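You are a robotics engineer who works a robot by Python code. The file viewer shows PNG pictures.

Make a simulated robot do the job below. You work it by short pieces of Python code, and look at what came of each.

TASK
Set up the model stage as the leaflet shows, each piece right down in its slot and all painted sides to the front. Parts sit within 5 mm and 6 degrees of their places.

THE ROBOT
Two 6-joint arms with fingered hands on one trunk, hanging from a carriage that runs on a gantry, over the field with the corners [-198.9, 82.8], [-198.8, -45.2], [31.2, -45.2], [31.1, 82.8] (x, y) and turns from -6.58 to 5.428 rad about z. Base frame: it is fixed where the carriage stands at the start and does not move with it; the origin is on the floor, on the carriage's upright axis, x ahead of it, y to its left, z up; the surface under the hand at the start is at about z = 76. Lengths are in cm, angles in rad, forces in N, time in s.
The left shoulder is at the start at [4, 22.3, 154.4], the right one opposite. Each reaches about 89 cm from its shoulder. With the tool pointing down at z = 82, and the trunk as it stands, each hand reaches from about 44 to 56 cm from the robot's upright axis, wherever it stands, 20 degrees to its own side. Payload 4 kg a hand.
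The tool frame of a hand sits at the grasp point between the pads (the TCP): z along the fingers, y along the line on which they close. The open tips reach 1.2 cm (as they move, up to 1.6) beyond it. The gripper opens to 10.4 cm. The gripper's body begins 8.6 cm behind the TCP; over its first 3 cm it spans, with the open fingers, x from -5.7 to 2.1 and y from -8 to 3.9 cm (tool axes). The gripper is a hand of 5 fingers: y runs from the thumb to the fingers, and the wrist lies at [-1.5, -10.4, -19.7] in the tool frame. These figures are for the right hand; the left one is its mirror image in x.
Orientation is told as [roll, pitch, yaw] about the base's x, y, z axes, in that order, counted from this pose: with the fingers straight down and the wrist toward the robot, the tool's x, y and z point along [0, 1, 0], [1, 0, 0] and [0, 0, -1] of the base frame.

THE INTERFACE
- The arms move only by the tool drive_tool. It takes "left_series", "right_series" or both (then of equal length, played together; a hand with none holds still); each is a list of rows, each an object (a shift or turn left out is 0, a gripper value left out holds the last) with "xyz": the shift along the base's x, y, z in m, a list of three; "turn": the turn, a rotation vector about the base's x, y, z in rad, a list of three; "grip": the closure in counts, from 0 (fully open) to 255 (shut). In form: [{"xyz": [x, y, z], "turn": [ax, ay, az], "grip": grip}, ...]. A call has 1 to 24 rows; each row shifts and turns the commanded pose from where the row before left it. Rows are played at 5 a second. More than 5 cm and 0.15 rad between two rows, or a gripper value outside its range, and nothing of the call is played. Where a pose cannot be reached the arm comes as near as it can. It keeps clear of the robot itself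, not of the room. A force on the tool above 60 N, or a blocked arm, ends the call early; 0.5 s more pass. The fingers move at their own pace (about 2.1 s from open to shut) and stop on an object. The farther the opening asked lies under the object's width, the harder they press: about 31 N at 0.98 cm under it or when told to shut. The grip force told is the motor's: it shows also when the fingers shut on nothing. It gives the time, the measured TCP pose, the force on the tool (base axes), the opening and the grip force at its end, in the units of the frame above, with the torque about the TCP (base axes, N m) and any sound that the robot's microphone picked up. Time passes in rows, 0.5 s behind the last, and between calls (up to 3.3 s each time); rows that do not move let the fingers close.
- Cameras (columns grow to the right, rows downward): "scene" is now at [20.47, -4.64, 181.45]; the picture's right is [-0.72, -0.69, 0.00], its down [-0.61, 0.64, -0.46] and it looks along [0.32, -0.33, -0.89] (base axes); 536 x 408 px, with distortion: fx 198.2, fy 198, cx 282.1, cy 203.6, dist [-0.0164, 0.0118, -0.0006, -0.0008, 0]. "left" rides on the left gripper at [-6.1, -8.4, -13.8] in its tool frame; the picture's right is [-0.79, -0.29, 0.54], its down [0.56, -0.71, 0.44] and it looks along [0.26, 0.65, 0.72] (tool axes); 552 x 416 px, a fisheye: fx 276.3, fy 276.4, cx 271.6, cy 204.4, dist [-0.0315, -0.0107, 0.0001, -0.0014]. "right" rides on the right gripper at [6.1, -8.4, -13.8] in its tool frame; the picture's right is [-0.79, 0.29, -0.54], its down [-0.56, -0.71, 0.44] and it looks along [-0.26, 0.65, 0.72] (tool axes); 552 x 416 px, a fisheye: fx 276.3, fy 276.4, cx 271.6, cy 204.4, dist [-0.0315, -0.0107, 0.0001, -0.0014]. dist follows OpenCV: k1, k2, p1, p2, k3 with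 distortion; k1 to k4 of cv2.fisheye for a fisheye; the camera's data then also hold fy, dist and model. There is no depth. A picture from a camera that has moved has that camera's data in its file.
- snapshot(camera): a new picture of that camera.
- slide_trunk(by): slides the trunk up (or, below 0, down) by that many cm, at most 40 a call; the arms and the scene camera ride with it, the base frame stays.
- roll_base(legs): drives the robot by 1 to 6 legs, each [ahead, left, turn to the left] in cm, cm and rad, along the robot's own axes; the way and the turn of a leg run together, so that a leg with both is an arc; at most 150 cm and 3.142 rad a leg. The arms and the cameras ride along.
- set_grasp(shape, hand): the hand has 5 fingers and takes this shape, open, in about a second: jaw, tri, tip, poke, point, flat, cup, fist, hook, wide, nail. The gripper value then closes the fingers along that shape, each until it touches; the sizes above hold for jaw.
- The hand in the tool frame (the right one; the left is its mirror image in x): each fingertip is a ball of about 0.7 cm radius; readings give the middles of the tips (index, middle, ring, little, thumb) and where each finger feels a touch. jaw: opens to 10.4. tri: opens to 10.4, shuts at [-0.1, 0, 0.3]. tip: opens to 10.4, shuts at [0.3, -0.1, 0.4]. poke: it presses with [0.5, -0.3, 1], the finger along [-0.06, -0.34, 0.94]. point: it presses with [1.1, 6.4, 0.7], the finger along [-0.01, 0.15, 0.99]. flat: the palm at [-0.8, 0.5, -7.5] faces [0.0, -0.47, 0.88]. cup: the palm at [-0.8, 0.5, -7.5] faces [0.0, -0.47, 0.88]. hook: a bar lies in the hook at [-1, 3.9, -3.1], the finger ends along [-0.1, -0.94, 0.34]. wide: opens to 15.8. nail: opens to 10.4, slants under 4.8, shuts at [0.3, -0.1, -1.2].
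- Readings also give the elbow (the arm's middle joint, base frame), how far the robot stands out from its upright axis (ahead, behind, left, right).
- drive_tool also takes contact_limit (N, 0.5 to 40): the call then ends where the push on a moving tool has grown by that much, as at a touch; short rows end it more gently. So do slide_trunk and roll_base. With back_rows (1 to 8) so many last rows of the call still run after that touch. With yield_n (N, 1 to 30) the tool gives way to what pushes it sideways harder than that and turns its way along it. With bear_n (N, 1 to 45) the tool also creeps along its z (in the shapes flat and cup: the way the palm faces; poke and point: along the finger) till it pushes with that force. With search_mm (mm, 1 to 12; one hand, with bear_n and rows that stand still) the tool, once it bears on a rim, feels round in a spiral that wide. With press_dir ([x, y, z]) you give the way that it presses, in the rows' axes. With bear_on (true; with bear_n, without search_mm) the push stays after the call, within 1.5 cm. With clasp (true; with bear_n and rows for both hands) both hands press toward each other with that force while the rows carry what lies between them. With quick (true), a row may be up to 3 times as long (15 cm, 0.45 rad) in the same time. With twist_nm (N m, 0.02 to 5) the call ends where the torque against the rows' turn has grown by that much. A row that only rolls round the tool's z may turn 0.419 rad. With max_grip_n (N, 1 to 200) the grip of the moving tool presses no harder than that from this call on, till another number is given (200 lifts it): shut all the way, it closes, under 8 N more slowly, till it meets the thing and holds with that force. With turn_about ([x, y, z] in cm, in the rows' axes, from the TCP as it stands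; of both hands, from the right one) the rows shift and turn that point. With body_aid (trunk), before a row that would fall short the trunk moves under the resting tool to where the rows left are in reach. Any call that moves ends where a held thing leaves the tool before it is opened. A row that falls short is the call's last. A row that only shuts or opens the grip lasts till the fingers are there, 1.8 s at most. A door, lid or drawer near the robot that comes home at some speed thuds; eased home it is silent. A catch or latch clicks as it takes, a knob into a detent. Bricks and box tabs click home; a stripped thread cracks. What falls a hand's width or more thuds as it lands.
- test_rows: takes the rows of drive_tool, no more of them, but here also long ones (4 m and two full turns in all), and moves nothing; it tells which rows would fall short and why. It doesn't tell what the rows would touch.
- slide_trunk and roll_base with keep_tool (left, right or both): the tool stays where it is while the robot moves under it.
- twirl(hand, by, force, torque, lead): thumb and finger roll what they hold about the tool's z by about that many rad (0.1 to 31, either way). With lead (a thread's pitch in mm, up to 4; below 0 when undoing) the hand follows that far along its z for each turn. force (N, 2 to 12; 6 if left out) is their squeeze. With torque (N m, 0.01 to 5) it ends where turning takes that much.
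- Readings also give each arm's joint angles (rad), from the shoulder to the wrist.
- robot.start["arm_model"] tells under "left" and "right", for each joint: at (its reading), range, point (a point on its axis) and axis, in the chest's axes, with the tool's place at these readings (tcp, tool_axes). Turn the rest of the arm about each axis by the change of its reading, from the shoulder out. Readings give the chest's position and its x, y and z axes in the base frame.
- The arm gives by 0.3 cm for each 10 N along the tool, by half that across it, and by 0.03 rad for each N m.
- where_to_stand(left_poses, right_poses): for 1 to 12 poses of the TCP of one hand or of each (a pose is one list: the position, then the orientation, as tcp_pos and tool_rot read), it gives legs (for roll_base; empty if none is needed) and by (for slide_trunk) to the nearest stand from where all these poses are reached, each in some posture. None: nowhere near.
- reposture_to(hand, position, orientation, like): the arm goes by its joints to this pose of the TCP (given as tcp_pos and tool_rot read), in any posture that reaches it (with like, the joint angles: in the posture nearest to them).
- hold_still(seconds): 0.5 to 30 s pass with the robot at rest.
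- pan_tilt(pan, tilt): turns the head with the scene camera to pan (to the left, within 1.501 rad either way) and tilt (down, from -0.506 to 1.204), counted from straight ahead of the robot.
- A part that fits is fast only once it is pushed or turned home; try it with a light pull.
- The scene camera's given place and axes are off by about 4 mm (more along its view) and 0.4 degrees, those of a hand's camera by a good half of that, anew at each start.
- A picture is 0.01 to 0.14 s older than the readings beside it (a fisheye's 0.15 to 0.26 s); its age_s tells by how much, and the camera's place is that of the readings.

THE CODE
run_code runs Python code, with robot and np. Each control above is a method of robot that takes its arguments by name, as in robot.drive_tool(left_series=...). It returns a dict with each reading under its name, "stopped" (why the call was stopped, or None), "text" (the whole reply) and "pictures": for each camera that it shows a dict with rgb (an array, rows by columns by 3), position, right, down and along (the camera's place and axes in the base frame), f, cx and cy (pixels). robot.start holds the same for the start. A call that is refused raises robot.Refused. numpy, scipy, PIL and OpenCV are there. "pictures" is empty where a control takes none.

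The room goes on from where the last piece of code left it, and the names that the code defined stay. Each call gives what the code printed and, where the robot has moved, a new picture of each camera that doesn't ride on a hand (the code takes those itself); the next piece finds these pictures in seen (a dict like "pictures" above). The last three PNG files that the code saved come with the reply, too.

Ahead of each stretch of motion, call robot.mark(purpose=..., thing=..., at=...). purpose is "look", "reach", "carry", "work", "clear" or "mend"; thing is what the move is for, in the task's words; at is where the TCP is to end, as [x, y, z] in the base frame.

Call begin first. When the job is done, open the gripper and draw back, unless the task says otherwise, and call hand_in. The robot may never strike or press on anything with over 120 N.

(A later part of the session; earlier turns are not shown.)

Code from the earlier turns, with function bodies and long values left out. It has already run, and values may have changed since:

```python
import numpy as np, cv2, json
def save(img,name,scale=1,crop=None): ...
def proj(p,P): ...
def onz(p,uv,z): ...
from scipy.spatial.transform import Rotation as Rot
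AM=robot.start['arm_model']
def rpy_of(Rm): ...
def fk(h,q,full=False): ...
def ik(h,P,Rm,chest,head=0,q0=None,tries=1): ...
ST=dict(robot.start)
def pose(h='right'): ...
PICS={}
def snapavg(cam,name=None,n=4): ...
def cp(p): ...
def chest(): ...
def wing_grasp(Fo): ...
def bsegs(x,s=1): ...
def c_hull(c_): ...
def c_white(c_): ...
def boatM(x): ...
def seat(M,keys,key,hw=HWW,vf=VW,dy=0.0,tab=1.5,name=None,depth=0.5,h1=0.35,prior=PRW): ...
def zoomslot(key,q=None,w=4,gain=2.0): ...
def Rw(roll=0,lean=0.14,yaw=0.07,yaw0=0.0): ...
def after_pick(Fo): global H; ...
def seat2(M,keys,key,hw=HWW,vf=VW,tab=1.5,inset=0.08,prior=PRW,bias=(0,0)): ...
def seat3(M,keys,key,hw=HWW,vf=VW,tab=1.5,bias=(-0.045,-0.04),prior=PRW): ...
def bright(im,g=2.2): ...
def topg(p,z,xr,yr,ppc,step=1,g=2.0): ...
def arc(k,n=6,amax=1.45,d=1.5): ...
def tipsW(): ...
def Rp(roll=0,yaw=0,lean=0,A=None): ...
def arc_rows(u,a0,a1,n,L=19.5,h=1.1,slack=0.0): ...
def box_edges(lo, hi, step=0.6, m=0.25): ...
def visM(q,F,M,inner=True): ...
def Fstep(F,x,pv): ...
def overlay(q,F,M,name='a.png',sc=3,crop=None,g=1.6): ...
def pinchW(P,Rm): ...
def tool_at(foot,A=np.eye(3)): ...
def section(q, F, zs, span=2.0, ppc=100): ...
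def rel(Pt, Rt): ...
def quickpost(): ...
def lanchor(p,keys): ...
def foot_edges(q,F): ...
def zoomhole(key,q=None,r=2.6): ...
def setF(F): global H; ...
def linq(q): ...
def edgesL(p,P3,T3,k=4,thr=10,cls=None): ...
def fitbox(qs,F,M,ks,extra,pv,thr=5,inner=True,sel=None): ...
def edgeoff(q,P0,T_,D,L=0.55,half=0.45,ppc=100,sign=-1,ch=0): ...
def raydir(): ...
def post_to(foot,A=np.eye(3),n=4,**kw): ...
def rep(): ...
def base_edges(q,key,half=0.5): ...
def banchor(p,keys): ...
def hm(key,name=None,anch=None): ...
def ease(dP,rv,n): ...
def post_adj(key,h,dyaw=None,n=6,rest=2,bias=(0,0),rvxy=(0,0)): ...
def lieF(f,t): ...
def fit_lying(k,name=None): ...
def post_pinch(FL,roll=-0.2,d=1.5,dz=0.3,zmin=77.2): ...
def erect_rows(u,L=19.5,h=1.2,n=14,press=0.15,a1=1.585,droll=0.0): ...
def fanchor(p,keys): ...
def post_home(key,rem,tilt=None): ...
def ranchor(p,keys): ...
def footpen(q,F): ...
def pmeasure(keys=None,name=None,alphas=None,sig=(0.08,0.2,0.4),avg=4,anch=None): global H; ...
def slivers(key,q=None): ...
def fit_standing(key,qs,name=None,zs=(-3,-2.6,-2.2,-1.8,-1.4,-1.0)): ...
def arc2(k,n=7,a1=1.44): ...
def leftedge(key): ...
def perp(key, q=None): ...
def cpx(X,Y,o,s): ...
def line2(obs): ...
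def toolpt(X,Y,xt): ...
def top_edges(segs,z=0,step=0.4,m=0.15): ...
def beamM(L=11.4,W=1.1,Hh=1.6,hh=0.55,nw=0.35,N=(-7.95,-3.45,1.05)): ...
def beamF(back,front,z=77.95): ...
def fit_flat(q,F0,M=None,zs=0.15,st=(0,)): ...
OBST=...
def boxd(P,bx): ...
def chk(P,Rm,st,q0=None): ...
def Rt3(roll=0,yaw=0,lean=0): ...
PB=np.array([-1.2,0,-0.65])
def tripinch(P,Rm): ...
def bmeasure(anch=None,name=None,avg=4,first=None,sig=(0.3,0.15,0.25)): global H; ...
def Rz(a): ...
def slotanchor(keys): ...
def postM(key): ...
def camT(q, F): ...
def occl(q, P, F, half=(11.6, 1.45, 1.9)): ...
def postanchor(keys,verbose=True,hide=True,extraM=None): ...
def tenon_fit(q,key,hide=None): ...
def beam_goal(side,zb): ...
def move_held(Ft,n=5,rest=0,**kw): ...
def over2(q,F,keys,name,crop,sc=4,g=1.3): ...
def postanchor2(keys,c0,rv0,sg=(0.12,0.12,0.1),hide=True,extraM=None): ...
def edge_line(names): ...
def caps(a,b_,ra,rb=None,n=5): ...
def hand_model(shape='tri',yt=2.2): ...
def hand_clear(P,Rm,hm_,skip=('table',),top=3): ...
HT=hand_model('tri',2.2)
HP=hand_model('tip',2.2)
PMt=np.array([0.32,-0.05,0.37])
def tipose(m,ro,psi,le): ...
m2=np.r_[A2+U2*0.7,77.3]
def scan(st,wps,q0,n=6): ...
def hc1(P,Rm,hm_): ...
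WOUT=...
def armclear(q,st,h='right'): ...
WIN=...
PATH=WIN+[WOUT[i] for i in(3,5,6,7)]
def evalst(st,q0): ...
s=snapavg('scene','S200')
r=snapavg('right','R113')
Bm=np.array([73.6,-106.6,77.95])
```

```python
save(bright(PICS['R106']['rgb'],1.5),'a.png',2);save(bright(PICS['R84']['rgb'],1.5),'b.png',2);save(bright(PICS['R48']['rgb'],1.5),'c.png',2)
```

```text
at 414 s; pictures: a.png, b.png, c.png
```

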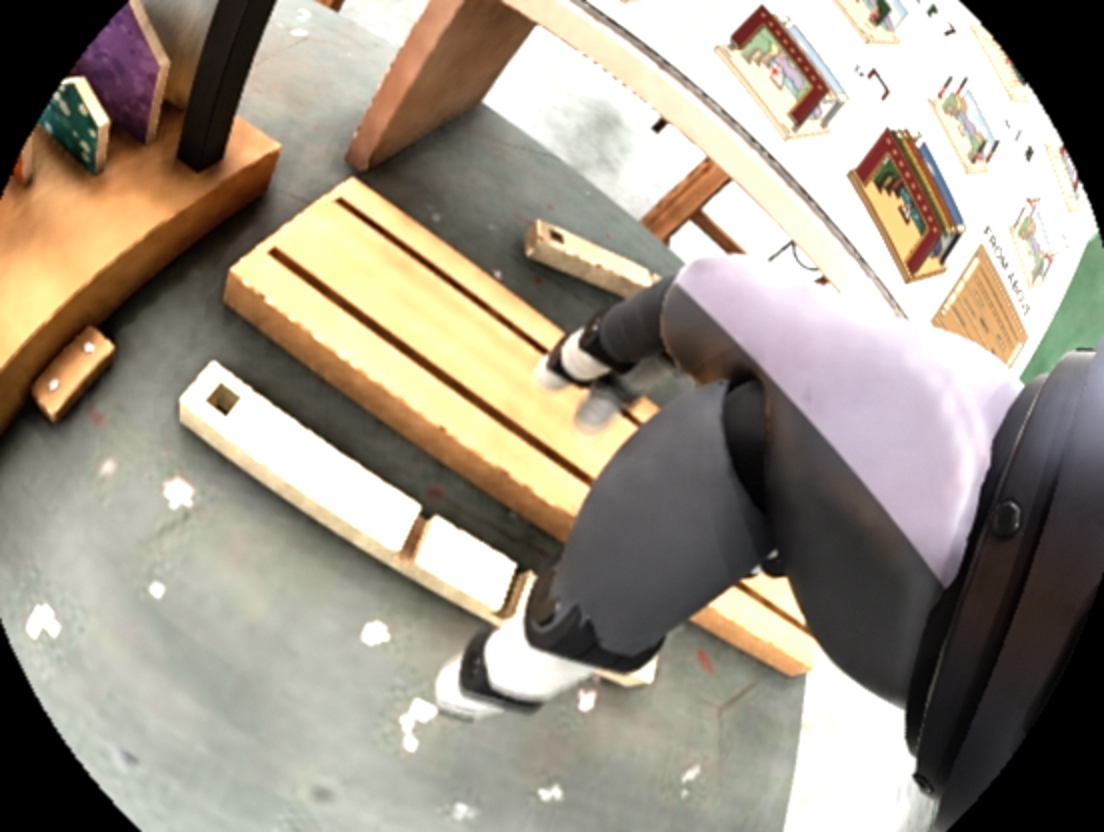

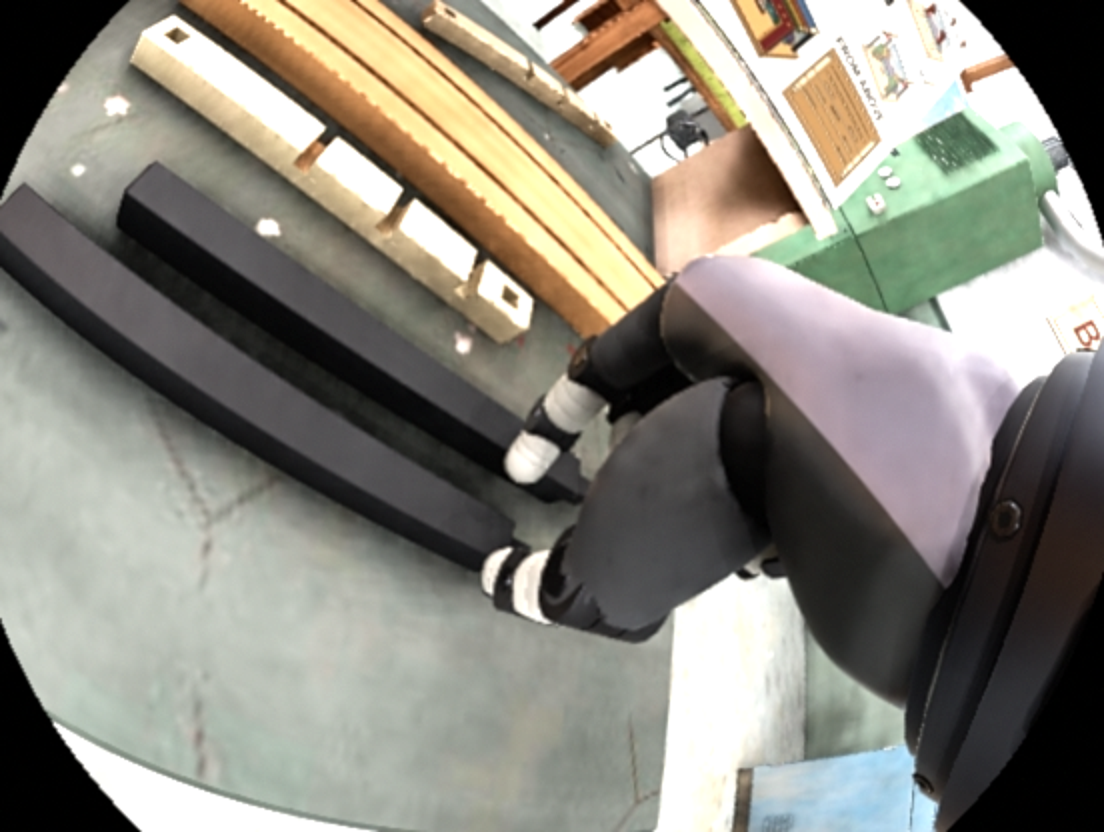

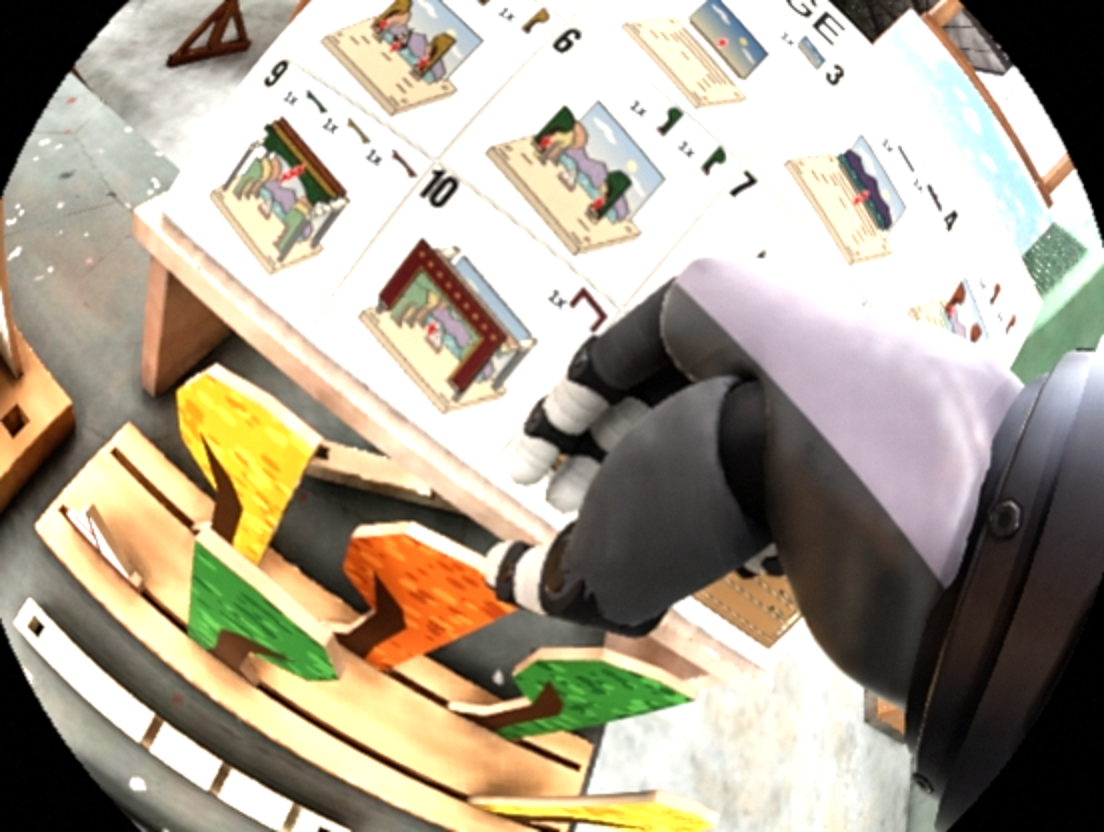

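```python
print(ST['trunk travel left (down, up)'],ST['left_tcp_pos'],ST['left_elbow'],ST['right_elbow'],m2)
WIN=[[52,-99,86,-.8,.8,.1],[60,-97.5,81.6,-1.02,.85,.1],[63,-96.5,80.6,-1.06,.85,.12],[64.6,-95.8,79.6,-1.01,.85,.07],[66.2,-95.3,78.35,-.85,.78,.07],[67.8,-95.5,77.45,-.73,.68,.14],[*m2,-.7,.65,.15]]
q0=[-0.7,0.6,0,1.0,0.7,0.5,-0.8]
for st in [(21,-44.9,143.5,0.25),(22,-44.9,143.5,0.3)]:
    print(st)
    for o in scan(st,WIN,q0,n=3): print(o)
    print('out')
    for o in scan(st,WOUT,q0,n=2): print(o)
```

```text
[-58.3, 21.7] [31.5, 21.72, 110.63] [-20.56, 30.99, 113.65] [11.7, -28.8, 110.25] [ 69.32 -98.32  77.3 ]
(21, -44.9, 143.5, 0.25)
([56.0, -98.25, 83.8, -0.91, 0.82, 0.1], np.float64(0.0), np.float64(0.41), [1.34, 0.81, 0.58, -0.94], (7.5, 'wrist', 'FR'), [(4.5, 'thumb', 'rack'), (5.0, 'fing', 'rack')])
([60.0, -97.5, 81.6, -1.02, 0.85, 0.1], np.float64(0.0), np.float64(0.64), [1.07, 0.54, 0.68, -0.85], (4.5, 'fore1', 'FR'), [(2.3, 'thumb', 'rack'), (2.8, 'curl', 'plate')])
([61.5, -97.0, 81.1, -1.04, 0.85, 0.11], np.float64(0.0), np.float64(0.7), [1.0, 0.49, 0.7, -0.83], (2.9, 'fore1', 'FR'), [(1.7, 'thumb', 'rack'), (1.9, 'curl', 'plate')])
([63.0, -96.5, 80.6, -1.06, 0.85, 0.12], np.float64(0.0), np.float64(0.77), [0.91, 0.44, 0.74, -0.82], (1.4, 'fore1', 'FR'), [(1.3, 'cam', 'table'), (1.4, 'thumb', 'rack')])
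([63.8, -96.15, 80.1, -1.04, 0.85, 0.1], np.float64(0.0), np.float64(0.79), [0.92, 0.42, 0.68, -0.82], (1.2, 'fore1', 'FR'), [(1.1, 'thumb', 'rack'), (1.2, 'curl', 'plate')])
([64.6, -95.8, 79.6, -1.01, 0.85, 0.07], np.float64(0.0), np.float64(0.81), [0.93, 0.41, 0.62, -0.81], (1.0, 'fore1', 'FR'), [(0.9, 'curl', 'plate'), (1.0, 'thumb', 'rack')])
([65.4, -95.55, 78.97, -0.93, 0.82, 0.07], np.float64(0.0), np.float64(0.81), [0.97, 0.43, 0.52, -0.77], (1.2, 'fore1', 'FR'), [(0.5, 'curl', 'plate'), (0.8, 'thumb', 'rack')])
([66.2, -95.3, 78.35, -0.85, 0.78, 0.07], np.float64(0.0), np.float64(0.83), [0.99, 0.43, 0.42, -0.71], (1.5, 'fore1', 'FR'), [(0.8, 'thumb', 'rack'), (0.9, 'curl', 'plate')])
([67.0, -95.4, 77.9, -0.79, 0.73, 0.11], np.float64(0.0), np.float64(0.87), [0.95, 0.42, 0.4, -0.62], (1.6, 'fore1', 'FR'), [(0.9, 'thumb', 'rack'), (1.0, 'cam', 'rack')])
([67.8, -95.5, 77.45, -0.73, 0.68, 0.14], np.float64(0.0), np.float64(0.86), [0.9, 0.38, 0.39, -0.51], (1.7, 'fore1', 'FR'), [(1.1, 'thumb', 'rack'), (1.2, 'cam', 'rack')])
([68.56, -96.91, 77.38, -0.72, 0.66, 0.15], np.float64(0.0), np.float64(0.75), [0.78, 0.27, 0.44, -0.39], (2.6, 'fore1', 'FR'), [(1.2, 'back', 'plate'), (1.3, 'cam', 'rack')])
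([69.32, -98.32, 77.3, -0.7, 0.65, 0.15], np.float64(0.0), np.float64(0.61), [0.64, 0.17, 0.5, -0.27], (3.6, 'fore1', 'FR'), [(1.2, 'back', 'plate'), (1.4, 'cam', 'rack')])
out
([67.8, -98.3, 77.6, -0.73, 0.7, 0.15], np.float64(0.0), np.float64(0.64), [0.68, 0.17, 0.55, -0.29], (3.2, 'fore1', 'FR'), [(1.2, 'back', 'plate'), (1.2, 'cam', 'rack')])
([66.0, -98.2, 78.4, -0.85, 0.77, 0.06], np.float64(0.0), np.float64(0.83), [0.86, 0.34, 0.49, -0.59], (2.8, 'fore1', 'FR'), [(0.8, 'curl', 'plate'), (0.8, 'thumb', 'rack')])
([64.5, -98.0, 79.7, -1.02, 0.83, 0.06], np.float64(0.0), np.float64(0.82), [0.86, 0.41, 0.66, -0.79], (1.9, 'fore1', 'FR'), [(0.9, 'curl', 'plate'), (1.0, 'thumb', 'rack')])
([63.0, -97.8, 80.7, -1.06, 0.88, 0.12], np.float64(0.0), np.float64(0.77), [0.81, 0.35, 0.81, -0.72], (2.2, 'fore1', 'FR'), [(1.4, 'cam', 'table'), (1.5, 'curl', 'plate')])
([59.0, -97.0, 81.4, -0.95, 0.98, 0.08], np.float64(0.0), np.float64(0.62), [0.99, 0.28, 0.73, -0.61], (6.3, 'fore1', 'FR'), [(2.1, 'thumb', 'rack'), (2.6, 'fing', 'rack')])
([52.0, -95.5, 80.8, -0.65, 1.1, 0.03], np.float64(0.0), np.float64(0.42), [1.12, 0.02, 0.65, -0.23], (11.2, 'wrist', 'FR'), [(1.6, 'thumb', 'rack'), (1.8, 'fing', 'rack')])
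([46.5, -93.5, 79.35, -0.45, 1.12, 0.0], np.float64(0.0), np.float64(0.33), [1.16, -0.17, 0.61, 0.02], (10.5, 'wrist', 'FR'), [(2.3, 'fing', 'rack'), (4.2, 'thumb', 'rack')])
(22, -44.9, 143.5, 0.3)
([56.0, -98.25, 83.8, -0.91, 0.82, 0.1], np.float64(0.0), np.float64(0.34), [1.35, 0.88, 0.65, -0.97], (7.5, 'wrist', 'FR'), [(4.5, 'thumb', 'rack'), (5.0, 'fing', 'rack')])
([60.0, -97.5, 81.6, -1.02, 0.85, 0.1], np.float64(0.0), np.float64(0.56), [1.09, 0.63, 0.72, -0.9], (4.9, 'fore1', 'FR'), [(2.3, 'thumb', 'rack'), (2.8, 'curl', 'plate')])
([61.5, -97.0, 81.1, -1.04, 0.85, 0.11], np.float64(0.0), np.float64(0.63), [1.03, 0.59, 0.74, -0.88], (3.4, 'fore1', 'FR'), [(1.7, 'thumb', 'rack'), (1.9, 'curl', 'plate')])
([63.0, -96.5, 80.6, -1.06, 0.85, 0.12], np.float64(0.0), np.float64(0.7), [0.95, 0.54, 0.77, -0.86], (1.9, 'fore1', 'FR'), [(1.3, 'cam', 'table'), (1.4, 'thumb', 'rack')])
([63.8, -96.15, 80.1, -1.04, 0.85, 0.1], np.float64(0.0), np.float64(0.71), [0.96, 0.54, 0.71, -0.87], (1.8, 'fore1', 'FR'), [(1.1, 'thumb', 'rack'), (1.2, 'curl', 'plate')])
([64.6, -95.8, 79.6, -1.01, 0.85, 0.07], np.float64(0.0), np.float64(0.72), [0.97, 0.53, 0.65, -0.87], (1.7, 'fore1', 'FR'), [(0.9, 'curl', 'plate'), (1.0, 'thumb', 'rack')])
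([65.4, -95.55, 78.97, -0.93, 0.82, 0.07], np.float64(0.0), np.float64(0.73), [1.02, 0.58, 0.54, -0.85], (2.0, 'fore1', 'FR'), [(0.5, 'curl', 'plate'), (0.8, 'thumb', 'rack')])
([66.2, -95.3, 78.35, -0.85, 0.78, 0.07], np.float64(0.0), np.float64(0.74), [1.05, 0.62, 0.44, -0.82], (2.4, 'fore1', 'FR'), [(0.8, 'thumb', 'rack'), (0.9, 'curl', 'plate')])
([67.0, -95.4, 77.9, -0.79, 0.73, 0.11], np.float64(0.0), np.float64(0.77), [1.02, 0.62, 0.41, -0.74], (2.5, 'fore1', 'FR'), [(0.9, 'thumb', 'rack'), (1.0, 'cam', 'rack')])
([67.8, -95.5, 77.45, -0.73, 0.68, 0.14], np.float64(0.0), np.float64(0.81), [0.98, 0.59, 0.4, -0.64], (2.7, 'fore1', 'FR'), [(1.1, 'thumb', 'rack'), (1.2, 'cam', 'rack')])
([68.56, -96.91, 77.38, -0.72, 0.66, 0.15], np.float64(0.0), np.float64(0.84), [0.87, 0.47, 0.43, -0.5], (3.4, 'fore1', 'FR'), [(1.2, 'back', 'plate'), (1.3, 'cam', 'rack')])
([69.32, -98.32, 77.3, -0.7, 0.65, 0.15], np.float64(0.0), np.float64(0.71), [0.74, 0.35, 0.48, -0.36], (4.2, 'fore1', 'FR'), [(1.2, 'back', 'plate'), (1.4, 'cam', 'rack')])
out
([67.8, -98.3, 77.6, -0.73, 0.7, 0.15], np.float64(0.0), np.float64(0.73), [0.76, 0.33, 0.54, -0.38], (3.9, 'fore1', 'FR'), [(1.2, 'back', 'plate'), (1.2, 'cam', 'rack')])
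([66.0, -98.2, 78.4, -0.85, 0.77, 0.06], np.float64(0.0), np.float64(0.77), [0.93, 0.51, 0.5, -0.69], (3.7, 'fore1', 'FR'), [(0.8, 'curl', 'plate'), (0.8, 'thumb', 'rack')])
([64.5, -98.0, 79.7, -1.02, 0.83, 0.06], np.float64(0.0), np.float64(0.74), [0.91, 0.53, 0.68, -0.85], (2.5, 'fore1', 'FR'), [(0.9, 'curl', 'plate'), (1.0, 'thumb', 'rack')])
([63.0, -97.8, 80.7, -1.06, 0.88, 0.12], np.float64(0.0), np.float64(0.73), [0.84, 0.45, 0.83, -0.76], (2.7, 'fore1', 'FR'), [(1.4, 'cam', 'table'), (1.5, 'curl', 'plate')])
([59.0, -97.0, 81.4, -0.95, 0.98, 0.08], np.float64(0.0), np.float64(0.55), [1.02, 0.39, 0.76, -0.67], (6.7, 'fore1', 'FR'), [(2.1, 'thumb', 'rack'), (2.6, 'fing', 'rack')])
([52.0, -95.5, 80.8, -0.65, 1.1, 0.03], np.float64(0.0), np.float64(0.34), [1.13, 0.14, 0.67, -0.31], (11.2, 'wrist', 'FR'), [(1.6, 'thumb', 'rack'), (1.8, 'fing', 'rack')])
([46.5, -93.5, 79.35, -0.45, 1.12, 0.0], np.float64(0.0), np.float64(0.26), [1.17, -0.05, 0.62, -0.08], (10.5, 'wrist', 'FR'), [(2.3, 'fing', 'rack'), (4.2, 'thumb', 'rack')])
at 414 s; pictures: none, as the robot has not moved
```

```python
print(ST['stands out'])
print(robot.start['text'][:2500])
for k,p in PICS.items():
    q=cp(k);b=p['base'];P=np.array([[b[0],b[1],z] for z in(100,110,120)])
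    d=P-q['position'];c=(d@q['along'])/np.linalg.norm(d,axis=1)
    if c.max()>0.35: print(k,b,c.round(2),proj(q,P).round(0).tolist())
```

```text
[58.7, 19.7, 42.5, 45.6]
t: 0.0
left_tcp_pos: [59.16, 42.34, 107.02]
left_tool_rot: [0.0, 0.0, 0.0]
left_ft_force: [-0.2, 0.4, -0.5]
left_wrist_torque: [0.01, -0.01, -0.02]
left_gripper_width: 10.35
left_gripper_force: 0.1
left_shape: jaw
left_fingertips: [[-1.14, 5.82, 0.29], [1.01, 5.9, 0.4], [3.09, 5.96, -0.06], [5.42, 5.52, -1.79], [-0.01, -5.92, 0.23]]
left_joint angles: [0.37, 0.354, 0.0, 1.339, 0.389, -1.077, -0.091]
left_elbow: [18.48, 34.14, 125.16]
right_tcp_pos: [28.05, -40.31, 107.19]
right_tool_rot: [0.0, 0.0, -0.001]
right_ft_force: [-0.5, -0.5, 0.0]
right_wrist_torque: [0.01, 0.01, 0.04]
right_gripper_width: 10.35
right_gripper_force: 0.0
right_shape: jaw
right_fingertips: [[1.14, 5.84, 0.24], [-1.06, 5.87, 0.44], [-3.07, 5.93, 0.02], [-5.52, 5.55, -1.84], [0.05, -5.93, 0.19]]
right_joint angles: [-0.927, 0.977, 0.0, 2.173, -0.002, -0.6, 0.979]
right_elbow: [-9.46, -51.17, 140.54]
trunk travel left (down, up): [-71.7, 8.3]
robot x, y, heading: [-0.05, -0.22, -0.007]
stands out: [66.8, 17.2, 48.7, 59.0]
chest position: [-0.08, -0.03, 154.39]
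chest axes: [[1.0, 0.0, 0.0], [0.0, 1.0, 0.0], [0.0, 0.0, 1.0]]
head pan, tilt: [-0.805, 1.089]
Traceback (most recent call last):
  File "code223", line 4, in <module>
    q=cp(k);b=p['base'];P=np.array([[b[0],b[1],z] for z in(100,110,120)])
              ~^^^^^^^^
KeyError: 'base'
at 414 s; pictures: none, as the robot has not moved
```

```python
for k,p in PICS.items():
    if 'base' not in p: continue
    q=cp(k);b=p['base'];P=np.array([[b[0],b[1],z] for z in(90,100,110,120)])
    d=P-q['position'];c=(d@q['along'])/np.linalg.norm(d,axis=1)
    if c.max()>0.3: print(k,b,c.round(2),proj(q,P).round(0).tolist())
for nm in ('evalst','PATH'): print(nm in globals())
st=(22,-44.9,143.5,0.3)
P,Rm=tipose(m2,-.7,.65,.15)
print(robot.where_to_stand(right_poses=[list(P)+list(rpy_of(Rm))])['text'][:600])
```

```text
S1 [0.27, -44.03, -0.584] [0.69 0.66 0.64 0.6 ] [[283.0, 413.0], [283.0, 426.0], [283.0, 443.0], [283.0, 469.0]]
S1b [0.27, -44.03, -0.584] [0.69 0.66 0.64 0.6 ] [[283.0, 413.0], [283.0, 426.0], [283.0, 443.0], [283.0, 469.0]]
S200 [-8.24, -5.06, -0.006] [0.65 0.62 0.58 0.53] [[283.0, 432.0], [283.0, 452.0], [283.0, 482.0], [284.0, 535.0]]
True
True
legs: [[22.33, -39.93, 0.0]]
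by: -20.0
at 414 s; pictures: scene
```

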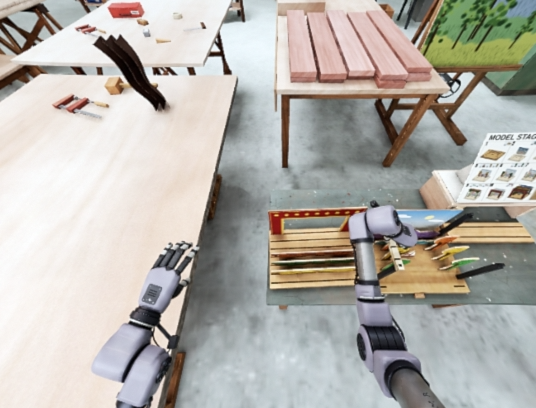

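```python
def fkW(q,st):
    T,A=fk('right',q);return np.array(st[:3])+Rz(st[3])@T,Rz(st[3])@A
HPo=hand_model('tip',5.9)
def jcheck(qa,qb,sa,sb,n=16,hm=None,show=False):
    out=[]
    for t in np.linspace(0,1,n):
        q=np.array(qa)*(1-t)+np.array(qb)*t;s_=np.array(sa)*(1-t)+np.array(sb)*t;P,Rm=fkW(q,s_)
        o=(armclear(q,s_),hand_clear(P,Rm,hm or HPo,skip=(),top=1)[0]);out.append(o)
        if show: print(round(t,2),P.round(1),o)
    return min(o[0] for o in out),min(o[1] for o in out)
SF=(21.5,-44.9,143.5,0.3);SH=(21.5,-44.9,162,0.3);S0_=(-7.9,-5,162,0)
qn=np.array(ST['right_joint angles'])
for v in [[52,-99,86,-.8,.8,.1],[54,-100,86,-.9,.8,.1],[54,-104,87,-.9,.8,.1],[55,-104,90,-1.0,.8,.1],[55,-100,88,-1.0,.85,.1]]:
    P,Rm=tipose(v[:3],*v[3:]);q,e,m=ik('right',P,Rm,SF[:3],SF[3],q0=q0)
    print(v,q.round(2),round(e,2),round(m,2))
    print('  rep',jcheck(qn,q,S0_,S0_),'\n  roll',jcheck(q,q,S0_,SH),'\n  down',jcheck(q,q,SH,SF))
```

```text
[52, -99, 86, -0.8, 0.8, 0.1] [-1.01  0.73  0.    1.52  1.1   0.64 -1.01] 0.0 0.14
  rep ((14.7, 'wrist', 'beamL'), (1.9, 'fing', 'beamL')) 
  roll ((13.7, 'wrist', 'FR'), (5.0, 'fing', 'FR')) 
  down ((8.8, 'wrist', 'FR'), (5.9, 'fing', 'plate'))
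[54, -100, 86, -0.9, 0.8, 0.1] [-0.93  0.69  0.    1.45  1.05  0.68 -1.05] 0.0 0.22
  rep ((14.1, 'wrist', 'beamL'), (1.6, 'fing', 'beamL')) 
  roll ((12.1, 'wrist', 'FR'), (5.0, 'fing', 'FR')) 
  down ((8.8, 'wrist', 'FR'), (4.0, 'fing', 'plate'))
[54, -104, 87, -0.9, 0.8, 0.1] [-0.93  0.74  0.    1.34  0.99  0.73 -0.9 ] 0.0 0.22
  rep ((13.7, 'wrist', 'beamL'), (1.7, 'fing', 'trees')) 
  roll ((15.0, 'wrist', 'FR'), (6.3, 'fing', 'FR')) 
  down ((12.8, 'wrist', 'FR'), (4.0, 'fing', 'plate'))
[55, -104, 90, -1.0, 0.8, 0.1] [-1.    0.81  0.    1.46  1.18  0.81 -1.1 ] 0.0 0.15
  rep ((14.5, 'wrist', 'beamL'), (2.5, 'fing', 'trees')) 
  roll ((15.5, 'wrist', 'FR'), (8.0, 'fing', 'leaf2')) 
  down ((11.9, 'wrist', 'FR'), (3.0, 'fing', 'plate'))
[55, -100, 88, -1.0, 0.85, 0.1] [-0.94  0.7   0.    1.46  1.03  0.76 -1.1 ] 0.0 0.21
  rep ((14.3, 'wrist', 'beamL'), (1.9, 'fing', 'beamL')) 
  roll ((12.4, 'wrist', 'FR'), (7.0, 'fing', 'FR')) 
  down ((8.9, 'wrist', 'FR'), (3.2, 'fing', 'plate'))
at 414 s; pictures: none, as the robot has not moved
```

```python
Pn,Rn=pose()
vE=[53,-102,88,-.92,.82,.1]
PE_,RE_=tipose(vE[:3],*vE[3:]);qE,e,m=ik('right',PE_,RE_,SF[:3],SF[3],q0=q0);print(qE.round(2),e,m)
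for d in([0,0,8],[0,-4,10],[-4,-6,10],[-6,-10,12]):
    qa,e,m=ik('right',Pn+d,Rn,chest()[0],0,q0=qn);print(d,qa.round(2),round(e,2),round(m,2),jcheck(qa,qE,S0_,S0_))
qa,e,m=ik('right',Pn+[0,0,8],Rn,chest()[0],0,q0=qn)
jcheck(qa,qE,S0_,S0_,n=11,show=True)
print('roll',jcheck(qE,qE,S0_,SH),'\n  down',jcheck(qE,qE,SH,SF))
```

```text
[-1.    0.75  0.    1.45  1.07  0.76 -1.01] 2.67706886112145e-14 0.14929294713356
[0, 0, 8] [ 0.47  0.05  0.    1.57 -0.72 -1.91  1.22] 0.0 0.1 ((16.0, 'wrist', 'beamL'), (2.7, 'fing', 'beamL'))
[0, -4, 10] [ 0.5   0.16  0.    1.58 -0.62 -1.94  1.19] 0.0 0.07 ((17.1, 'wrist', 'beamL'), (4.8, 'fing', 'beamL'))
[-4, -6, 10] [ 0.4   0.25  0.    1.74 -0.54 -2.    1.19] 0.0 0.01 ((19.0, 'wrist', 'beamL'), (4.8, 'fing', 'beamL'))
[-6, -10, 12] [ 0.35  0.4   0.    1.8  -0.39 -2.01  1.22] 1.26 0.0 ((20.5, 'wrist', 'beamL'), (6.3, 'fing', 'beamL'))
0.0 [ 43.  -45.4 129.3] ((32.6, 'elbow', 'beamL'), (27.9, 'thumb', 'beamL'))
0.1 [ 42.9 -47.3 121.7] ((32.4, 'elbow', 'beamL'), (20.4, 'thumb', 'beamL'))
0.2 [ 41.4 -48.4 114.7] ((27.0, 'wrist', 'beamL'), (13.5, 'thumb', 'beamL'))
0.3 [ 38.7 -49.  108.5] ((21.0, 'wrist', 'beamL'), (7.5, 'thumb', 'beamL'))
0.4 [ 35.  -49.7 103.7] ((17.0, 'wrist', 'beamL'), (4.3, 'fing', 'beamL'))
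0.5 [ 30.6 -50.6 100.4] ((16.1, 'wrist', 'beamL'), (2.8, 'fing', 'beamL'))
0.6 [ 25.9 -52.2  98.8] ((18.7, 'wrist', 'beamL'), (3.1, 'fing', 'beamL'))
0.7 [ 21.  -54.9  98.6] ((23.8, 'wrist', 'beamL'), (7.4, 'fing', 'beamL'))
0.8 [ 16.  -58.6 100. ] ((30.1, 'wrist', 'beamL'), (13.8, 'fing', 'beamL'))
0.9 [ 10.8 -63.4 102.8] ((36.8, 'wrist', 'beamL'), (21.1, 'fing', 'beamL'))
1.0 [  5.2 -68.8 107. ] ((43.5, 'wrist', 'beamL'), (26.6, 'fing', 'FR'))
roll ((14.9, 'wrist', 'FR'), (7.0, 'fing', 'FR')) 
  down ((11.0, 'wrist', 'FR'), (5.1, 'fing', 'plate'))
at 414 s; pictures: none, as the robot has not moved
```

```python
q1=cp('S1')
print([onz(q1,np.array([[u/2,v/2]]),0).round(0).tolist() for u,v in[(930,555),(890,607),(1000,600)]],[onz(q1,np.array([[u/2,v/2]]),80).round(0).tolist() for u,v in[(1072,520),(1072,600),(1000,600)]])
PATH=WIN[1:]+WOUT[1:]
for z in(141,143.5,146):
  for x,th in[(20,0.3),(21.5,0.3),(21.5,0.4),(21.5,0.5),(20,0.45)]:
    print(z,x,th,evalst((x,-44.9,z,th),q0))
```

```text
[[[-38.0, -212.0, 0.0]], [[-40.0, -178.0, 0.0]], [[-63.0, -219.0, 0.0]]] [[[-27.0, -182.0, 80.0]], [[-35.0, -161.0, 80.0]], [[-27.0, -147.0, 80.0]]]
141 20 0.3 [0.19, 0.29, 0.94, 2.5, 1.0, 1.0, (2.5, 'fore1', 'FR')]
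141 21.5 0.3 [0.16, 0.3, 1.01, 2.8, 1.0, 1.0, (2.8, 'fore1', 'FR')]
141 21.5 0.4 [0.08, 0.4, 1.06, 3.8, 1.0, 1.0, (3.8, 'fore1', 'FR')]
141 21.5 0.5 [0.02, 0.49, 1.05, 4.3, 1.0, 1.0, (4.3, 'fore1', 'FR')]
141 20 0.45 [0.07, 0.43, 1.03, 4.0, 1.0, 1.0, (4.0, 'fore1', 'FR')]
143.5 20 0.3 [0.3, 0.4, 0.63, 1.4, 1.0, 1.0, (1.4, 'fore1', 'FR')]
143.5 21.5 0.3 [0.27, 0.4, 0.72, 1.6, 1.0, 1.0, (1.6, 'fore1', 'FR')]
143.5 21.5 0.4 [0.19, 0.45, 0.78, 2.5, 1.0, 1.0, (2.5, 'fore1', 'FR')]
143.5 21.5 0.5 [0.13, 0.53, 0.8, 2.9, 1.0, 1.0, (2.9, 'fore1', 'FR')]
143.5 20 0.45 [0.18, 0.47, 0.73, 2.5, 1.0, 1.0, (2.5, 'fore1', 'FR')]
146 20 0.3 None
146 21.5 0.3 None
146 21.5 0.4 None
146 21.5 0.5 None
146 20 0.45 None
at 414 s; pictures: none, as the robot has not moved
```

```python
SF=(20,-44.9,141,0.3);S0_=(-7.9,-5,141,0);S1_=(-7.9,-44.9,141,0)
for vE in([55,-100,84.5,-.9,.82,.1],[55,-100.5,84,-.92,.82,.1],[56,-101,84,-.94,.83,.1]):
    PE_,RE_=tipose(vE[:3],*vE[3:]);qE,e,m=ik('right',PE_,RE_,SF[:3],SF[3],q0=q0);print(qE.round(2),e,round(m,2),fkW(qE,S0_)[0].round(1))
    print(' leg1',jcheck(qE,qE,S0_,S1_),' leg2',jcheck(qE,qE,S1_,SF,n=30))
vE=[55,-100.5,84,-.92,.82,.1];PE_,RE_=tipose(vE[:3],*vE[3:]);qE,e,m=ik('right',PE_,RE_,SF[:3],SF[3],q0=q0)
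qa,e,m=ik('right',Pn+[0,0,6],Rn,chest()[0],0,q0=qn)
best=[]
for t in(0.3,0.4,0.5,0.6):
  for d4 in(0.3,0.5,0.7):
    for d2 in(0,0.3):
        qM=qa+(qE-qa)*t;qM[3]+=d4;qM[1]+=d2
        a=jcheck(qa,qM,S0_,S0_,hm=HT);b=jcheck(qM,qE,S0_,S0_)
        print(t,d4,d2,fkW(qM,S0_)[0].round(1),qM[5].round(2),a,b)
```

```text
[-0.92  0.75  0.    1.48  1.11  0.65 -1.07] 3.6255128017929567e-14 0.23 [  9.2 -67.9  85. ]
 leg1 ((30.8, 'wrist', 'table'), (12.6, 'fing', 'table'))  leg2 ((9.2, 'wrist', 'FR'), (4.2, 'thumb', 'rack'))
[-0.89  0.72  0.    1.42  1.04  0.66 -1.03] 3.8536742387680036e-14 0.27 [  9.  -68.4  84.5]
 leg1 ((30.6, 'wrist', 'table'), (12.4, 'fing', 'table'))  leg2 ((9.5, 'wrist', 'FR'), (3.7, 'thumb', 'rack'))
[-0.85  0.71  0.    1.38  0.99  0.67 -1.  ] 3.288681270009222e-14 0.3 [  9.8 -69.2  84.5]
 leg1 ((29.9, 'wrist', 'table'), (11.9, 'fing', 'table'))  leg2 ((10.0, 'wrist', 'FR'), (3.7, 'thumb', 'rack'))
0.3 0.3 0 [ 44.2 -45.7  99. ] -1.11 ((8.9, 'wrist', 'beamL'), (-1.5, 'thumb', 'beamL')) ((2.6, 'wrist', 'beamL'), (-2.8, 'thumb', 'beamL'))
0.3 0.3 0.3 [ 43.8 -57.9 106.4] -1.11 ((13.4, 'wrist', 'beamL'), (3.7, 'thumb', 'beamL')) ((6.0, 'wrist', 'beamL'), (-4.7, 'fing', 'trees'))
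0.3 0.5 0 [ 45.5 -43.5 107.6] -1.11 ((15.0, 'wrist', 'beamL'), (3.4, 'thumb', 'beamL')) ((4.8, 'wrist', 'beamL'), (-2.2, 'thumb', 'beamL'))
0.3 0.5 0.3 [ 45.2 -53.3 114. ] -1.11 ((15.8, 'fore1', 'beamL'), (4.8, 'thumb', 'beamL')) ((7.0, 'wrist', 'beamL'), (-2.2, 'fing', 'trees'))
0.3 0.7 0 [ 45.  -41.3 116.3] -1.11 ((17.1, 'fore1', 'beamL'), (4.9, 'thumb', 'beamL')) ((6.5, 'wrist', 'beamL'), (-1.6, 'curl', 'FL'))
0.3 0.7 0.3 [ 44.8 -48.6 121.6] -1.11 ((16.5, 'fore1', 'beamL'), (4.9, 'thumb', 'beamL')) ((7.9, 'wrist', 'beamL'), (-1.6, 'fing', 'beamL'))
0.4 0.3 0 [ 42.2 -45.2  94.7] -0.86 ((4.8, 'wrist', 'beamL'), (-1.8, 'thumb', 'beamL')) ((3.1, 'wrist', 'beamL'), (-2.8, 'thumb', 'FL'))
0.4 0.3 0.3 [ 42.8 -56.8 101.8] -0.86 ((10.0, 'wrist', 'beamL'), (2.5, 'thumb', 'beamL')) ((6.9, 'wrist', 'beamL'), (-4.6, 'fing', 'trees'))
0.4 0.5 0 [ 44.3 -42.2 103.6] -0.86 ((10.7, 'wrist', 'beamL'), (0.3, 'thumb', 'beamL')) ((5.6, 'wrist', 'beamL'), (-1.8, 'curl', 'FL'))
0.4 0.5 0.3 [ 44.8 -51.3 109.5] -0.86 ((14.0, 'wrist', 'beamL'), (3.7, 'thumb', 'beamL')) ((7.8, 'wrist', 'beamL'), (-2.2, 'fing', 'trees'))
0.4 0.7 0 [ 44.4 -39.2 112.8] -0.86 ((15.6, 'wrist', 'beamL'), (3.8, 'thumb', 'beamL')) ((7.4, 'wrist', 'beamL'), (-1.6, 'curl', 'FL'))
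0.4 0.7 0.3 [ 44.8 -45.8 117.3] -0.86 ((16.0, 'fore1', 'beamL'), (4.7, 'thumb', 'beamL')) ((8.7, 'wrist', 'beamL'), (-1.4, 'fing', 'beamL'))
0.5 0.3 0 [ 39.4 -45.   91.4] -0.6 ((3.1, 'wrist', 'beamL'), (-2.7, 'thumb', 'beamL')) ((3.9, 'wrist', 'beamL'), (-2.6, 'thumb', 'beamL'))
0.5 0.3 0.3 [ 40.9 -55.7  98.2] -0.6 ((7.4, 'wrist', 'beamL'), (0.9, 'thumb', 'trees')) ((8.1, 'wrist', 'beamL'), (-4.0, 'fing', 'trees'))
0.5 0.5 0 [ 42.1 -41.2 100.4] -0.6 ((7.7, 'wrist', 'beamL'), (-1.4, 'fing', 'beamL')) ((6.5, 'wrist', 'beamL'), (-1.7, 'curl', 'FL'))
0.5 0.5 0.3 [ 43.3 -49.3 105.7] -0.6 ((11.2, 'wrist', 'beamL'), (2.6, 'thumb', 'beamL')) ((8.7, 'wrist', 'beamL'), (-1.6, 'fing', 'trees'))
0.5 0.7 0 [ 42.8 -37.5 109.8] -0.6 ((12.4, 'wrist', 'beamL'), (1.7, 'thumb', 'beamL')) ((8.5, 'wrist', 'beamL'), (-1.7, 'curl', 'beamL'))
0.5 0.7 0.3 [ 43.7 -43.  113.6] -0.6 ((14.5, 'wrist', 'beamL'), (3.8, 'thumb', 'beamL')) ((9.5, 'wrist', 'beamL'), (-1.6, 'fing', 'beamL'))
0.6 0.3 0 [ 36.1 -45.5  89.3] -0.35 ((2.1, 'wrist', 'beamL'), (-2.8, 'thumb', 'beamL')) ((6.6, 'wrist', 'beamL'), (-1.6, 'fing', 'FL'))
0.6 0.3 0.3 [ 38.5 -54.9  95.8] -0.35 ((5.7, 'wrist', 'beamL'), (-1.9, 'thumb', 'trees')) ((9.4, 'wrist', 'beamL'), (-2.9, 'fing', 'trees'))
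0.6 0.5 0 [ 39.2 -40.9  98.2] -0.35 ((5.6, 'wrist', 'beamL'), (-1.6, 'fing', 'beamL')) ((7.8, 'wrist', 'beamL'), (-1.6, 'curl', 'FL'))
0.6 0.5 0.3 [ 41.  -47.7 103. ] -0.35 ((8.8, 'wrist', 'beamL'), (1.6, 'thumb', 'beamL')) ((9.8, 'wrist', 'beamL'), (-1.4, 'fing', 'beamL'))
0.6 0.7 0 [ 40.4 -36.4 107.6] -0.35 ((9.7, 'wrist', 'beamL'), (-0.6, 'thumb', 'beamL')) ((9.8, 'wrist', 'beamL'), (-1.3, 'curl', 'beamL'))
0.6 0.7 0.3 [ 41.6 -40.7 110.8] -0.35 ((12.1, 'wrist', 'beamL'), (2.7, 'thumb', 'beamL')) ((10.5, 'wrist', 'beamL'), (-1.6, 'fing', 'FL'))
at 414 s; pictures: none, as the robot has not moved
```

```python
res=[]
for j1 in(-0.5,-0.7,-0.9):
  for j2 in(0.6,0.85):
    for j4 in(1.9,2.2):
      for j5,j6,j7 in[(0.3,-0.6,0.0),(0.0,-0.9,0.5),(0.5,-0.5,-0.4)]:
        qM=np.array([j1,j2,0,j4,j5,j6,j7])
        a=jcheck(qa,qM,S0_,S0_,hm=HT,n=12);b=jcheck(qM,qE,S0_,S0_,n=10)
        L=sum(np.linalg.norm(fkW(u+(v-u)*(i+1)/6,S0_)[0]-fkW(u+(v-u)*i/6,S0_)[0]) for u,v in((qa,qM),(qM,qE)) for i in range(6))
        res.append((min(a[1][0],b[1][0]),round(L),qM.tolist(),fkW(qM,S0_)[0].round(0).tolist(),a[1],b[1]))
for r_ in sorted(res,key=lambda r:(-min(r[0],4.5),r[1]))[:14]: print(r_)
```

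```text
(1.2, 57, [-0.5, 0.85, 0.0, 1.9, 0.0, -0.9, 0.5], [29.0, -60.0, 95.0], (1.3, 'fing', 'trees'), (1.2, 'fing', 'trees'))
(1.2, 65, [-0.9, 0.85, 0.0, 2.2, 0.0, -0.9, 0.5], [15.0, -50.0, 92.0], (1.2, 'thumb', 'beamL'), (7.3, 'fing', 'table'))
(1.0, 62, [-0.7, 0.85, 0.0, 2.2, 0.0, -0.9, 0.5], [25.0, -50.0, 97.0], (2.1, 'thumb', 'beamL'), (1.0, 'fing', 'beamL'))
(0.8, 58, [-0.7, 0.85, 0.0, 1.9, 0.0, -0.9, 0.5], [19.0, -60.0, 90.0], (0.8, 'fing', 'trees'), (4.8, 'fing', 'table'))
(0.3, 66, [-0.9, 0.85, 0.0, 1.9, 0.0, -0.9, 0.5], [8.0, -60.0, 86.0], (0.3, 'cam', 'beamL'), (8.4, 'fing', 'table'))
(-0.2, 64, [-0.7, 0.6, 0.0, 2.2, 0.0, -0.9, 0.5], [22.0, -45.0, 93.0], (-0.2, 'thumb', 'beamL'), (4.1, 'fing', 'FL'))
(-0.2, 67, [-0.9, 0.85, 0.0, 2.2, 0.3, -0.6, 0.0], [17.0, -44.0, 91.0], (-0.2, 'fing', 'trees'), (8.1, 'fing', 'table'))
(-0.7, 66, [-0.5, 0.85, 0.0, 2.2, 0.5, -0.5, -0.4], [36.0, -42.0, 103.0], (0.4, 'fing', 'beamL'), (-0.7, 'curl', 'beamL'))
(-0.9, 65, [-0.5, 0.85, 0.0, 2.2, 0.3, -0.6, 0.0], [35.0, -44.0, 103.0], (1.4, 'thumb', 'beamL'), (-0.9, 'curl', 'beamL'))
(-1.0, 62, [-0.7, 0.6, 0.0, 1.9, 0.0, -0.9, 0.5], [14.0, -53.0, 84.0], (-1.0, 'thumb', 'beamL'), (4.8, 'fing', 'table'))
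(-1.0, 63, [-0.7, 0.85, 0.0, 2.2, 0.3, -0.6, 0.0], [27.0, -44.0, 96.0], (-1.0, 'fing', 'beamL'), (2.1, 'curl', 'beamL'))
(-1.0, 70, [-0.9, 0.6, 0.0, 2.2, 0.0, -0.9, 0.5], [11.0, -45.0, 89.0], (-1.0, 'thumb', 'beamL'), (7.5, 'fing', 'table'))
(-1.1, 68, [-0.9, 0.85, 0.0, 2.2, 0.5, -0.5, -0.4], [18.0, -42.0, 91.0], (-1.1, 'fing', 'trees'), (8.3, 'fing', 'table'))
(-1.2, 57, [-0.5, 0.6, 0.0, 1.9, 0.0, -0.9, 0.5], [25.0, -53.0, 89.0], (-1.2, 'fing', 'trees'), (4.3, 'fing', 'table'))
at 414 s; pictures: none, as the robot has not moved
```

```python
PEs,REs=fkW(qE,S0_);print(PEs,rpy_of(REs))
def slerp(A,B,t): return Rot.from_rotvec(t*Rot.from_matrix(B@A.T).as_rotvec()).as_matrix()@A
def cpath(wps,st,q,hm,n=8):
    q=np.array(q,float);o=[]
    for (Pa,Ra),(Pb,Rb) in zip(wps[:-1],wps[1:]):
        for t in np.linspace(0,1,n+1)[1:]:
            P=np.array(Pa)*(1-t)+np.array(Pb)*t;Rm=slerp(Ra,Rb,t);q,e,m=ik('right',P,Rm,st[:3],st[3],q0=q)
            o.append((e,m,abs(q[5]),armclear(q,st),hand_clear(P,Rm,hm,skip=(),top=1)[0]))
    return q,(round(max(v[0] for v in o),2),round(min(v[1] for v in o),2),round(min(v[2] for v in o),2),min(v[3] for v in o),min(v[4] for v in o))
for PM in([20,-62,105],[18,-68,104],[22,-70,105],[14,-66,102]):
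    for t in(0.4,0.55,0.7):
        RM=slerp(Rn,REs,t);qM,o=cpath([(Pn+[0,0,6],Rn),(PM,RM)],S0_,qa,HT)
        print(PM,t,qM.round(2),o,jcheck(qM,qE,S0_,S0_,n=10))
```

```text
[  9.   -68.41  84.48] [-0.9  -0.26  0.43]
[20, -62, 105] 0.4 [-0.96  1.24  0.    2.2  -0.31 -1.5   1.87] (np.float64(2.16), np.float64(0.16), np.float64(1.5), (15.7, 'wrist', 'beamL'), (4.5, 'thumb', 'beamL')) ((17.4, 'wrist', 'beamL'), (7.4, 'fing', 'table'))
[20, -62, 105] 0.55 [-1.09  1.28  0.    2.14 -0.55 -1.4   1.83] (np.float64(2.65), np.float64(0.06), np.float64(1.4), (15.4, 'wrist', 'beamL'), (4.4, 'thumb', 'beamL')) ((19.1, 'wrist', 'beamL'), (8.7, 'fing', 'table'))
[20, -62, 105] 0.7 [-1.15  1.28  0.    2.05 -0.78 -1.27  1.75] (np.float64(3.5), np.float64(0.0), np.float64(1.27), (15.1, 'wrist', 'beamL'), (4.4, 'thumb', 'beamL')) ((20.4, 'wrist', 'beamL'), (9.4, 'fing', 'table'))
[18, -68, 104] 0.4 [-1.04  1.31  0.    2.02 -0.33 -1.39  2.03] (np.float64(4.78), np.float64(0.11), np.float64(1.39), (15.2, 'wrist', 'beamL'), (4.5, 'thumb', 'beamL')) ((17.5, 'wrist', 'beamL'), (8.6, 'fing', 'table'))
[18, -68, 104] 0.55 [-1.15  1.33  0.    1.94 -0.59 -1.3   2.01] (np.float64(4.97), np.float64(0.0), np.float64(1.3), (14.8, 'wrist', 'beamL'), (4.5, 'thumb', 'beamL')) ((19.5, 'wrist', 'beamL'), (9.7, 'fing', 'table'))
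[18, -68, 104] 0.7 [-1.15  1.27  0.    1.83 -0.86 -1.16  1.92] (np.float64(5.59), np.float64(0.0), np.float64(1.16), (14.6, 'wrist', 'beamL'), (4.4, 'thumb', 'beamL')) ((21.2, 'wrist', 'beamL'), (10.1, 'fing', 'table'))
[22, -70, 105] 0.4 [-0.89  1.32  0.    1.95 -0.22 -1.31  1.91] (np.float64(4.29), np.float64(0.17), np.float64(1.31), (15.1, 'wrist', 'beamL'), (4.6, 'thumb', 'beamL')) ((15.8, 'wrist', 'beamL'), (7.0, 'fing', 'table'))
[22, -70, 105] 0.55 [-1.02  1.36  0.    1.88 -0.48 -1.21  1.92] (np.float64(4.79), np.float64(0.13), np.float64(1.21), (14.6, 'wrist', 'beamL'), (4.6, 'thumb', 'beamL')) ((16.9, 'wrist', 'beamL'), (8.4, 'fing', 'table'))
[22, -70, 105] 0.7 [-1.15  1.41  0.    1.77 -0.76 -1.13  2.  ] (np.float64(5.38), np.float64(0.0), np.float64(1.13), (14.2, 'wrist', 'beamL'), (4.5, 'thumb', 'beamL')) ((19.0, 'wrist', 'beamL'), (9.9, 'fing', 'table'))
[14, -66, 102] 0.4 [-1.15  1.23  0.    2.06 -0.45 -1.4   2.09] (np.float64(4.06), np.float64(0.0), np.float64(1.4), (15.0, 'wrist', 'beamL'), (4.1, 'thumb', 'beamL')) ((20.6, 'wrist', 'beamL'), (9.7, 'fing', 'table'))
[14, -66, 102] 0.55 [-1.15  1.15  0.    1.97 -0.72 -1.26  1.93] (np.float64(4.38), np.float64(0.0), np.float64(1.26), (14.8, 'wrist', 'beamL'), (4.1, 'thumb', 'beamL')) ((22.3, 'wrist', 'beamL'), (10.1, 'fing', 'table'))
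[14, -66, 102] 0.7 [-1.15  1.11  0.    1.85 -0.99 -1.12  1.88] (np.float64(5.23), np.float64(0.0), np.float64(1.12), (14.5, 'wrist', 'beamL'), (4.0, 'thumb', 'beamL')) ((24.0, 'wrist', 'beamL'), (10.4, 'fing', 'table'))
at 414 s; pictures: none, as the robot has not moved
```

```python
for d,t in(([0,0,7],0),([-4,-6,7],0.15),([-8,-12,7],0.25)):
    Ra=slerp(Rn,REs,t)
    qa2,o=cpath([(Pn+[0,0,5],Rn),(Pn+d,Ra)],S0_,qa,HT);print(d,qa2.round(2),o)
    for S1_ in[(-8,-44.9,141,-0.25),(-14,-44.9,141,-0.25),(-14,-44.9,141,0),(-20,-44.9,141,0),(-8,-44.9,141,-0.45)]:
        print('  ',S1_,'roll',jcheck(qa2,qa2,S0_,S1_,hm=HT,n=12)[1],'rep',jcheck(qa2,qE,S1_,S1_,n=12),fkW(qE,S1_)[0].round(0))
```

```text
[0, 0, 7] [ 0.46  0.05  0.    1.56 -0.72 -1.89  1.24] (np.float64(0.0), np.float64(0.11), np.float64(1.86), (17.1, 'fore1', 'beamL'), (4.2, 'thumb', 'beamL'))
   (-8, -44.9, 141, -0.25) roll (5.9, 'thumb', 'beamL') rep ((9.1, 'wrist', 'FR'), (1.6, 'fing', 'table')) [  -7. -111.   84.]
   (-14, -44.9, 141, -0.25) roll (5.9, 'thumb', 'beamL') rep ((12.8, 'wrist', 'FR'), (4.3, 'fing', 'table')) [ -13. -111.   84.]
   (-14, -44.9, 141, 0) roll (5.9, 'thumb', 'beamL') rep ((3.5, 'wrist', 'FR'), (-0.5, 'thumb', 'FR')) [   3. -108.   84.]
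   (-20, -44.9, 141, 0) roll (5.9, 'thumb', 'beamL') rep ((7.7, 'wrist', 'FR'), (1.6, 'fing', 'table')) [  -3. -108.   84.]
   (-8, -44.9, 141, -0.45) roll (5.9, 'thumb', 'beamL') rep ((17.6, 'wrist', 'FR'), (8.7, 'fing', 'table')) [ -20. -109.   84.]
[-4, -6, 7] [ 0.27  0.2   0.    1.76 -0.64 -1.75  1.02] (np.float64(0.0), np.float64(0.17), np.float64(1.75), (16.5, 'fore1', 'beamL'), (4.1, 'thumb', 'beamL'))
   (-8, -44.9, 141, -0.25) roll (6.2, 'thumb', 'FR') rep ((13.4, 'wrist', 'FR'), (4.4, 'fing', 'table')) [  -7. -111.   84.]
   (-14, -44.9, 141, -0.25) roll (6.3, 'thumb', 'beamL') rep ((17.3, 'wrist', 'FR'), (7.4, 'fing', 'table')) [ -13. -111.   84.]
   (-14, -44.9, 141, 0) roll (5.8, 'thumb', 'FR') rep ((7.3, 'wrist', 'FR'), (3.2, 'fing', 'table')) [   3. -108.   84.]
   (-20, -44.9, 141, 0) roll (6.3, 'thumb', 'beamL') rep ((11.9, 'wrist', 'FR'), (4.2, 'fing', 'table')) [  -3. -108.   84.]
   (-8, -44.9, 141, -0.45) roll (6.3, 'thumb', 'beamL') rep ((22.0, 'wrist', 'FR'), (11.5, 'fing', 'table')) [ -20. -109.   84.]
[-8, -12, 7] [ 0.05  0.45  0.    1.92 -0.44 -1.66  1.  ] (np.float64(0.0), np.float64(0.18), np.float64(1.66), (15.8, 'wrist', 'beamL'), (4.1, 'thumb', 'beamL'))
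   (-8, -44.9, 141, -0.25) roll (7.1, 'fing', 'FR') rep ((18.6, 'wrist', 'FR'), (6.9, 'fing', 'table')) [  -7. -111.   84.]
   (-14, -44.9, 141, -0.25) roll (7.8, 'fing', 'FR') rep ((22.9, 'wrist', 'FR'), (10.5, 'fing', 'table')) [ -13. -111.   84.]
   (-14, -44.9, 141, 0) roll (6.2, 'thumb', 'FR') rep ((11.9, 'wrist', 'FR'), (4.9, 'fing', 'table')) [   3. -108.   84.]
   (-20, -44.9, 141, 0) roll (7.2, 'fing', 'FR') rep ((16.7, 'wrist', 'FR'), (6.5, 'fing', 'table')) [  -3. -108.   84.]
   (-8, -44.9, 141, -0.45) roll (8.6, 'fing', 'FR') rep ((27.7, 'wrist', 'FR'), (15.0, 'fing', 'table')) [ -20. -109.   84.]
at 414 s; pictures: none, as the robot has not moved
```

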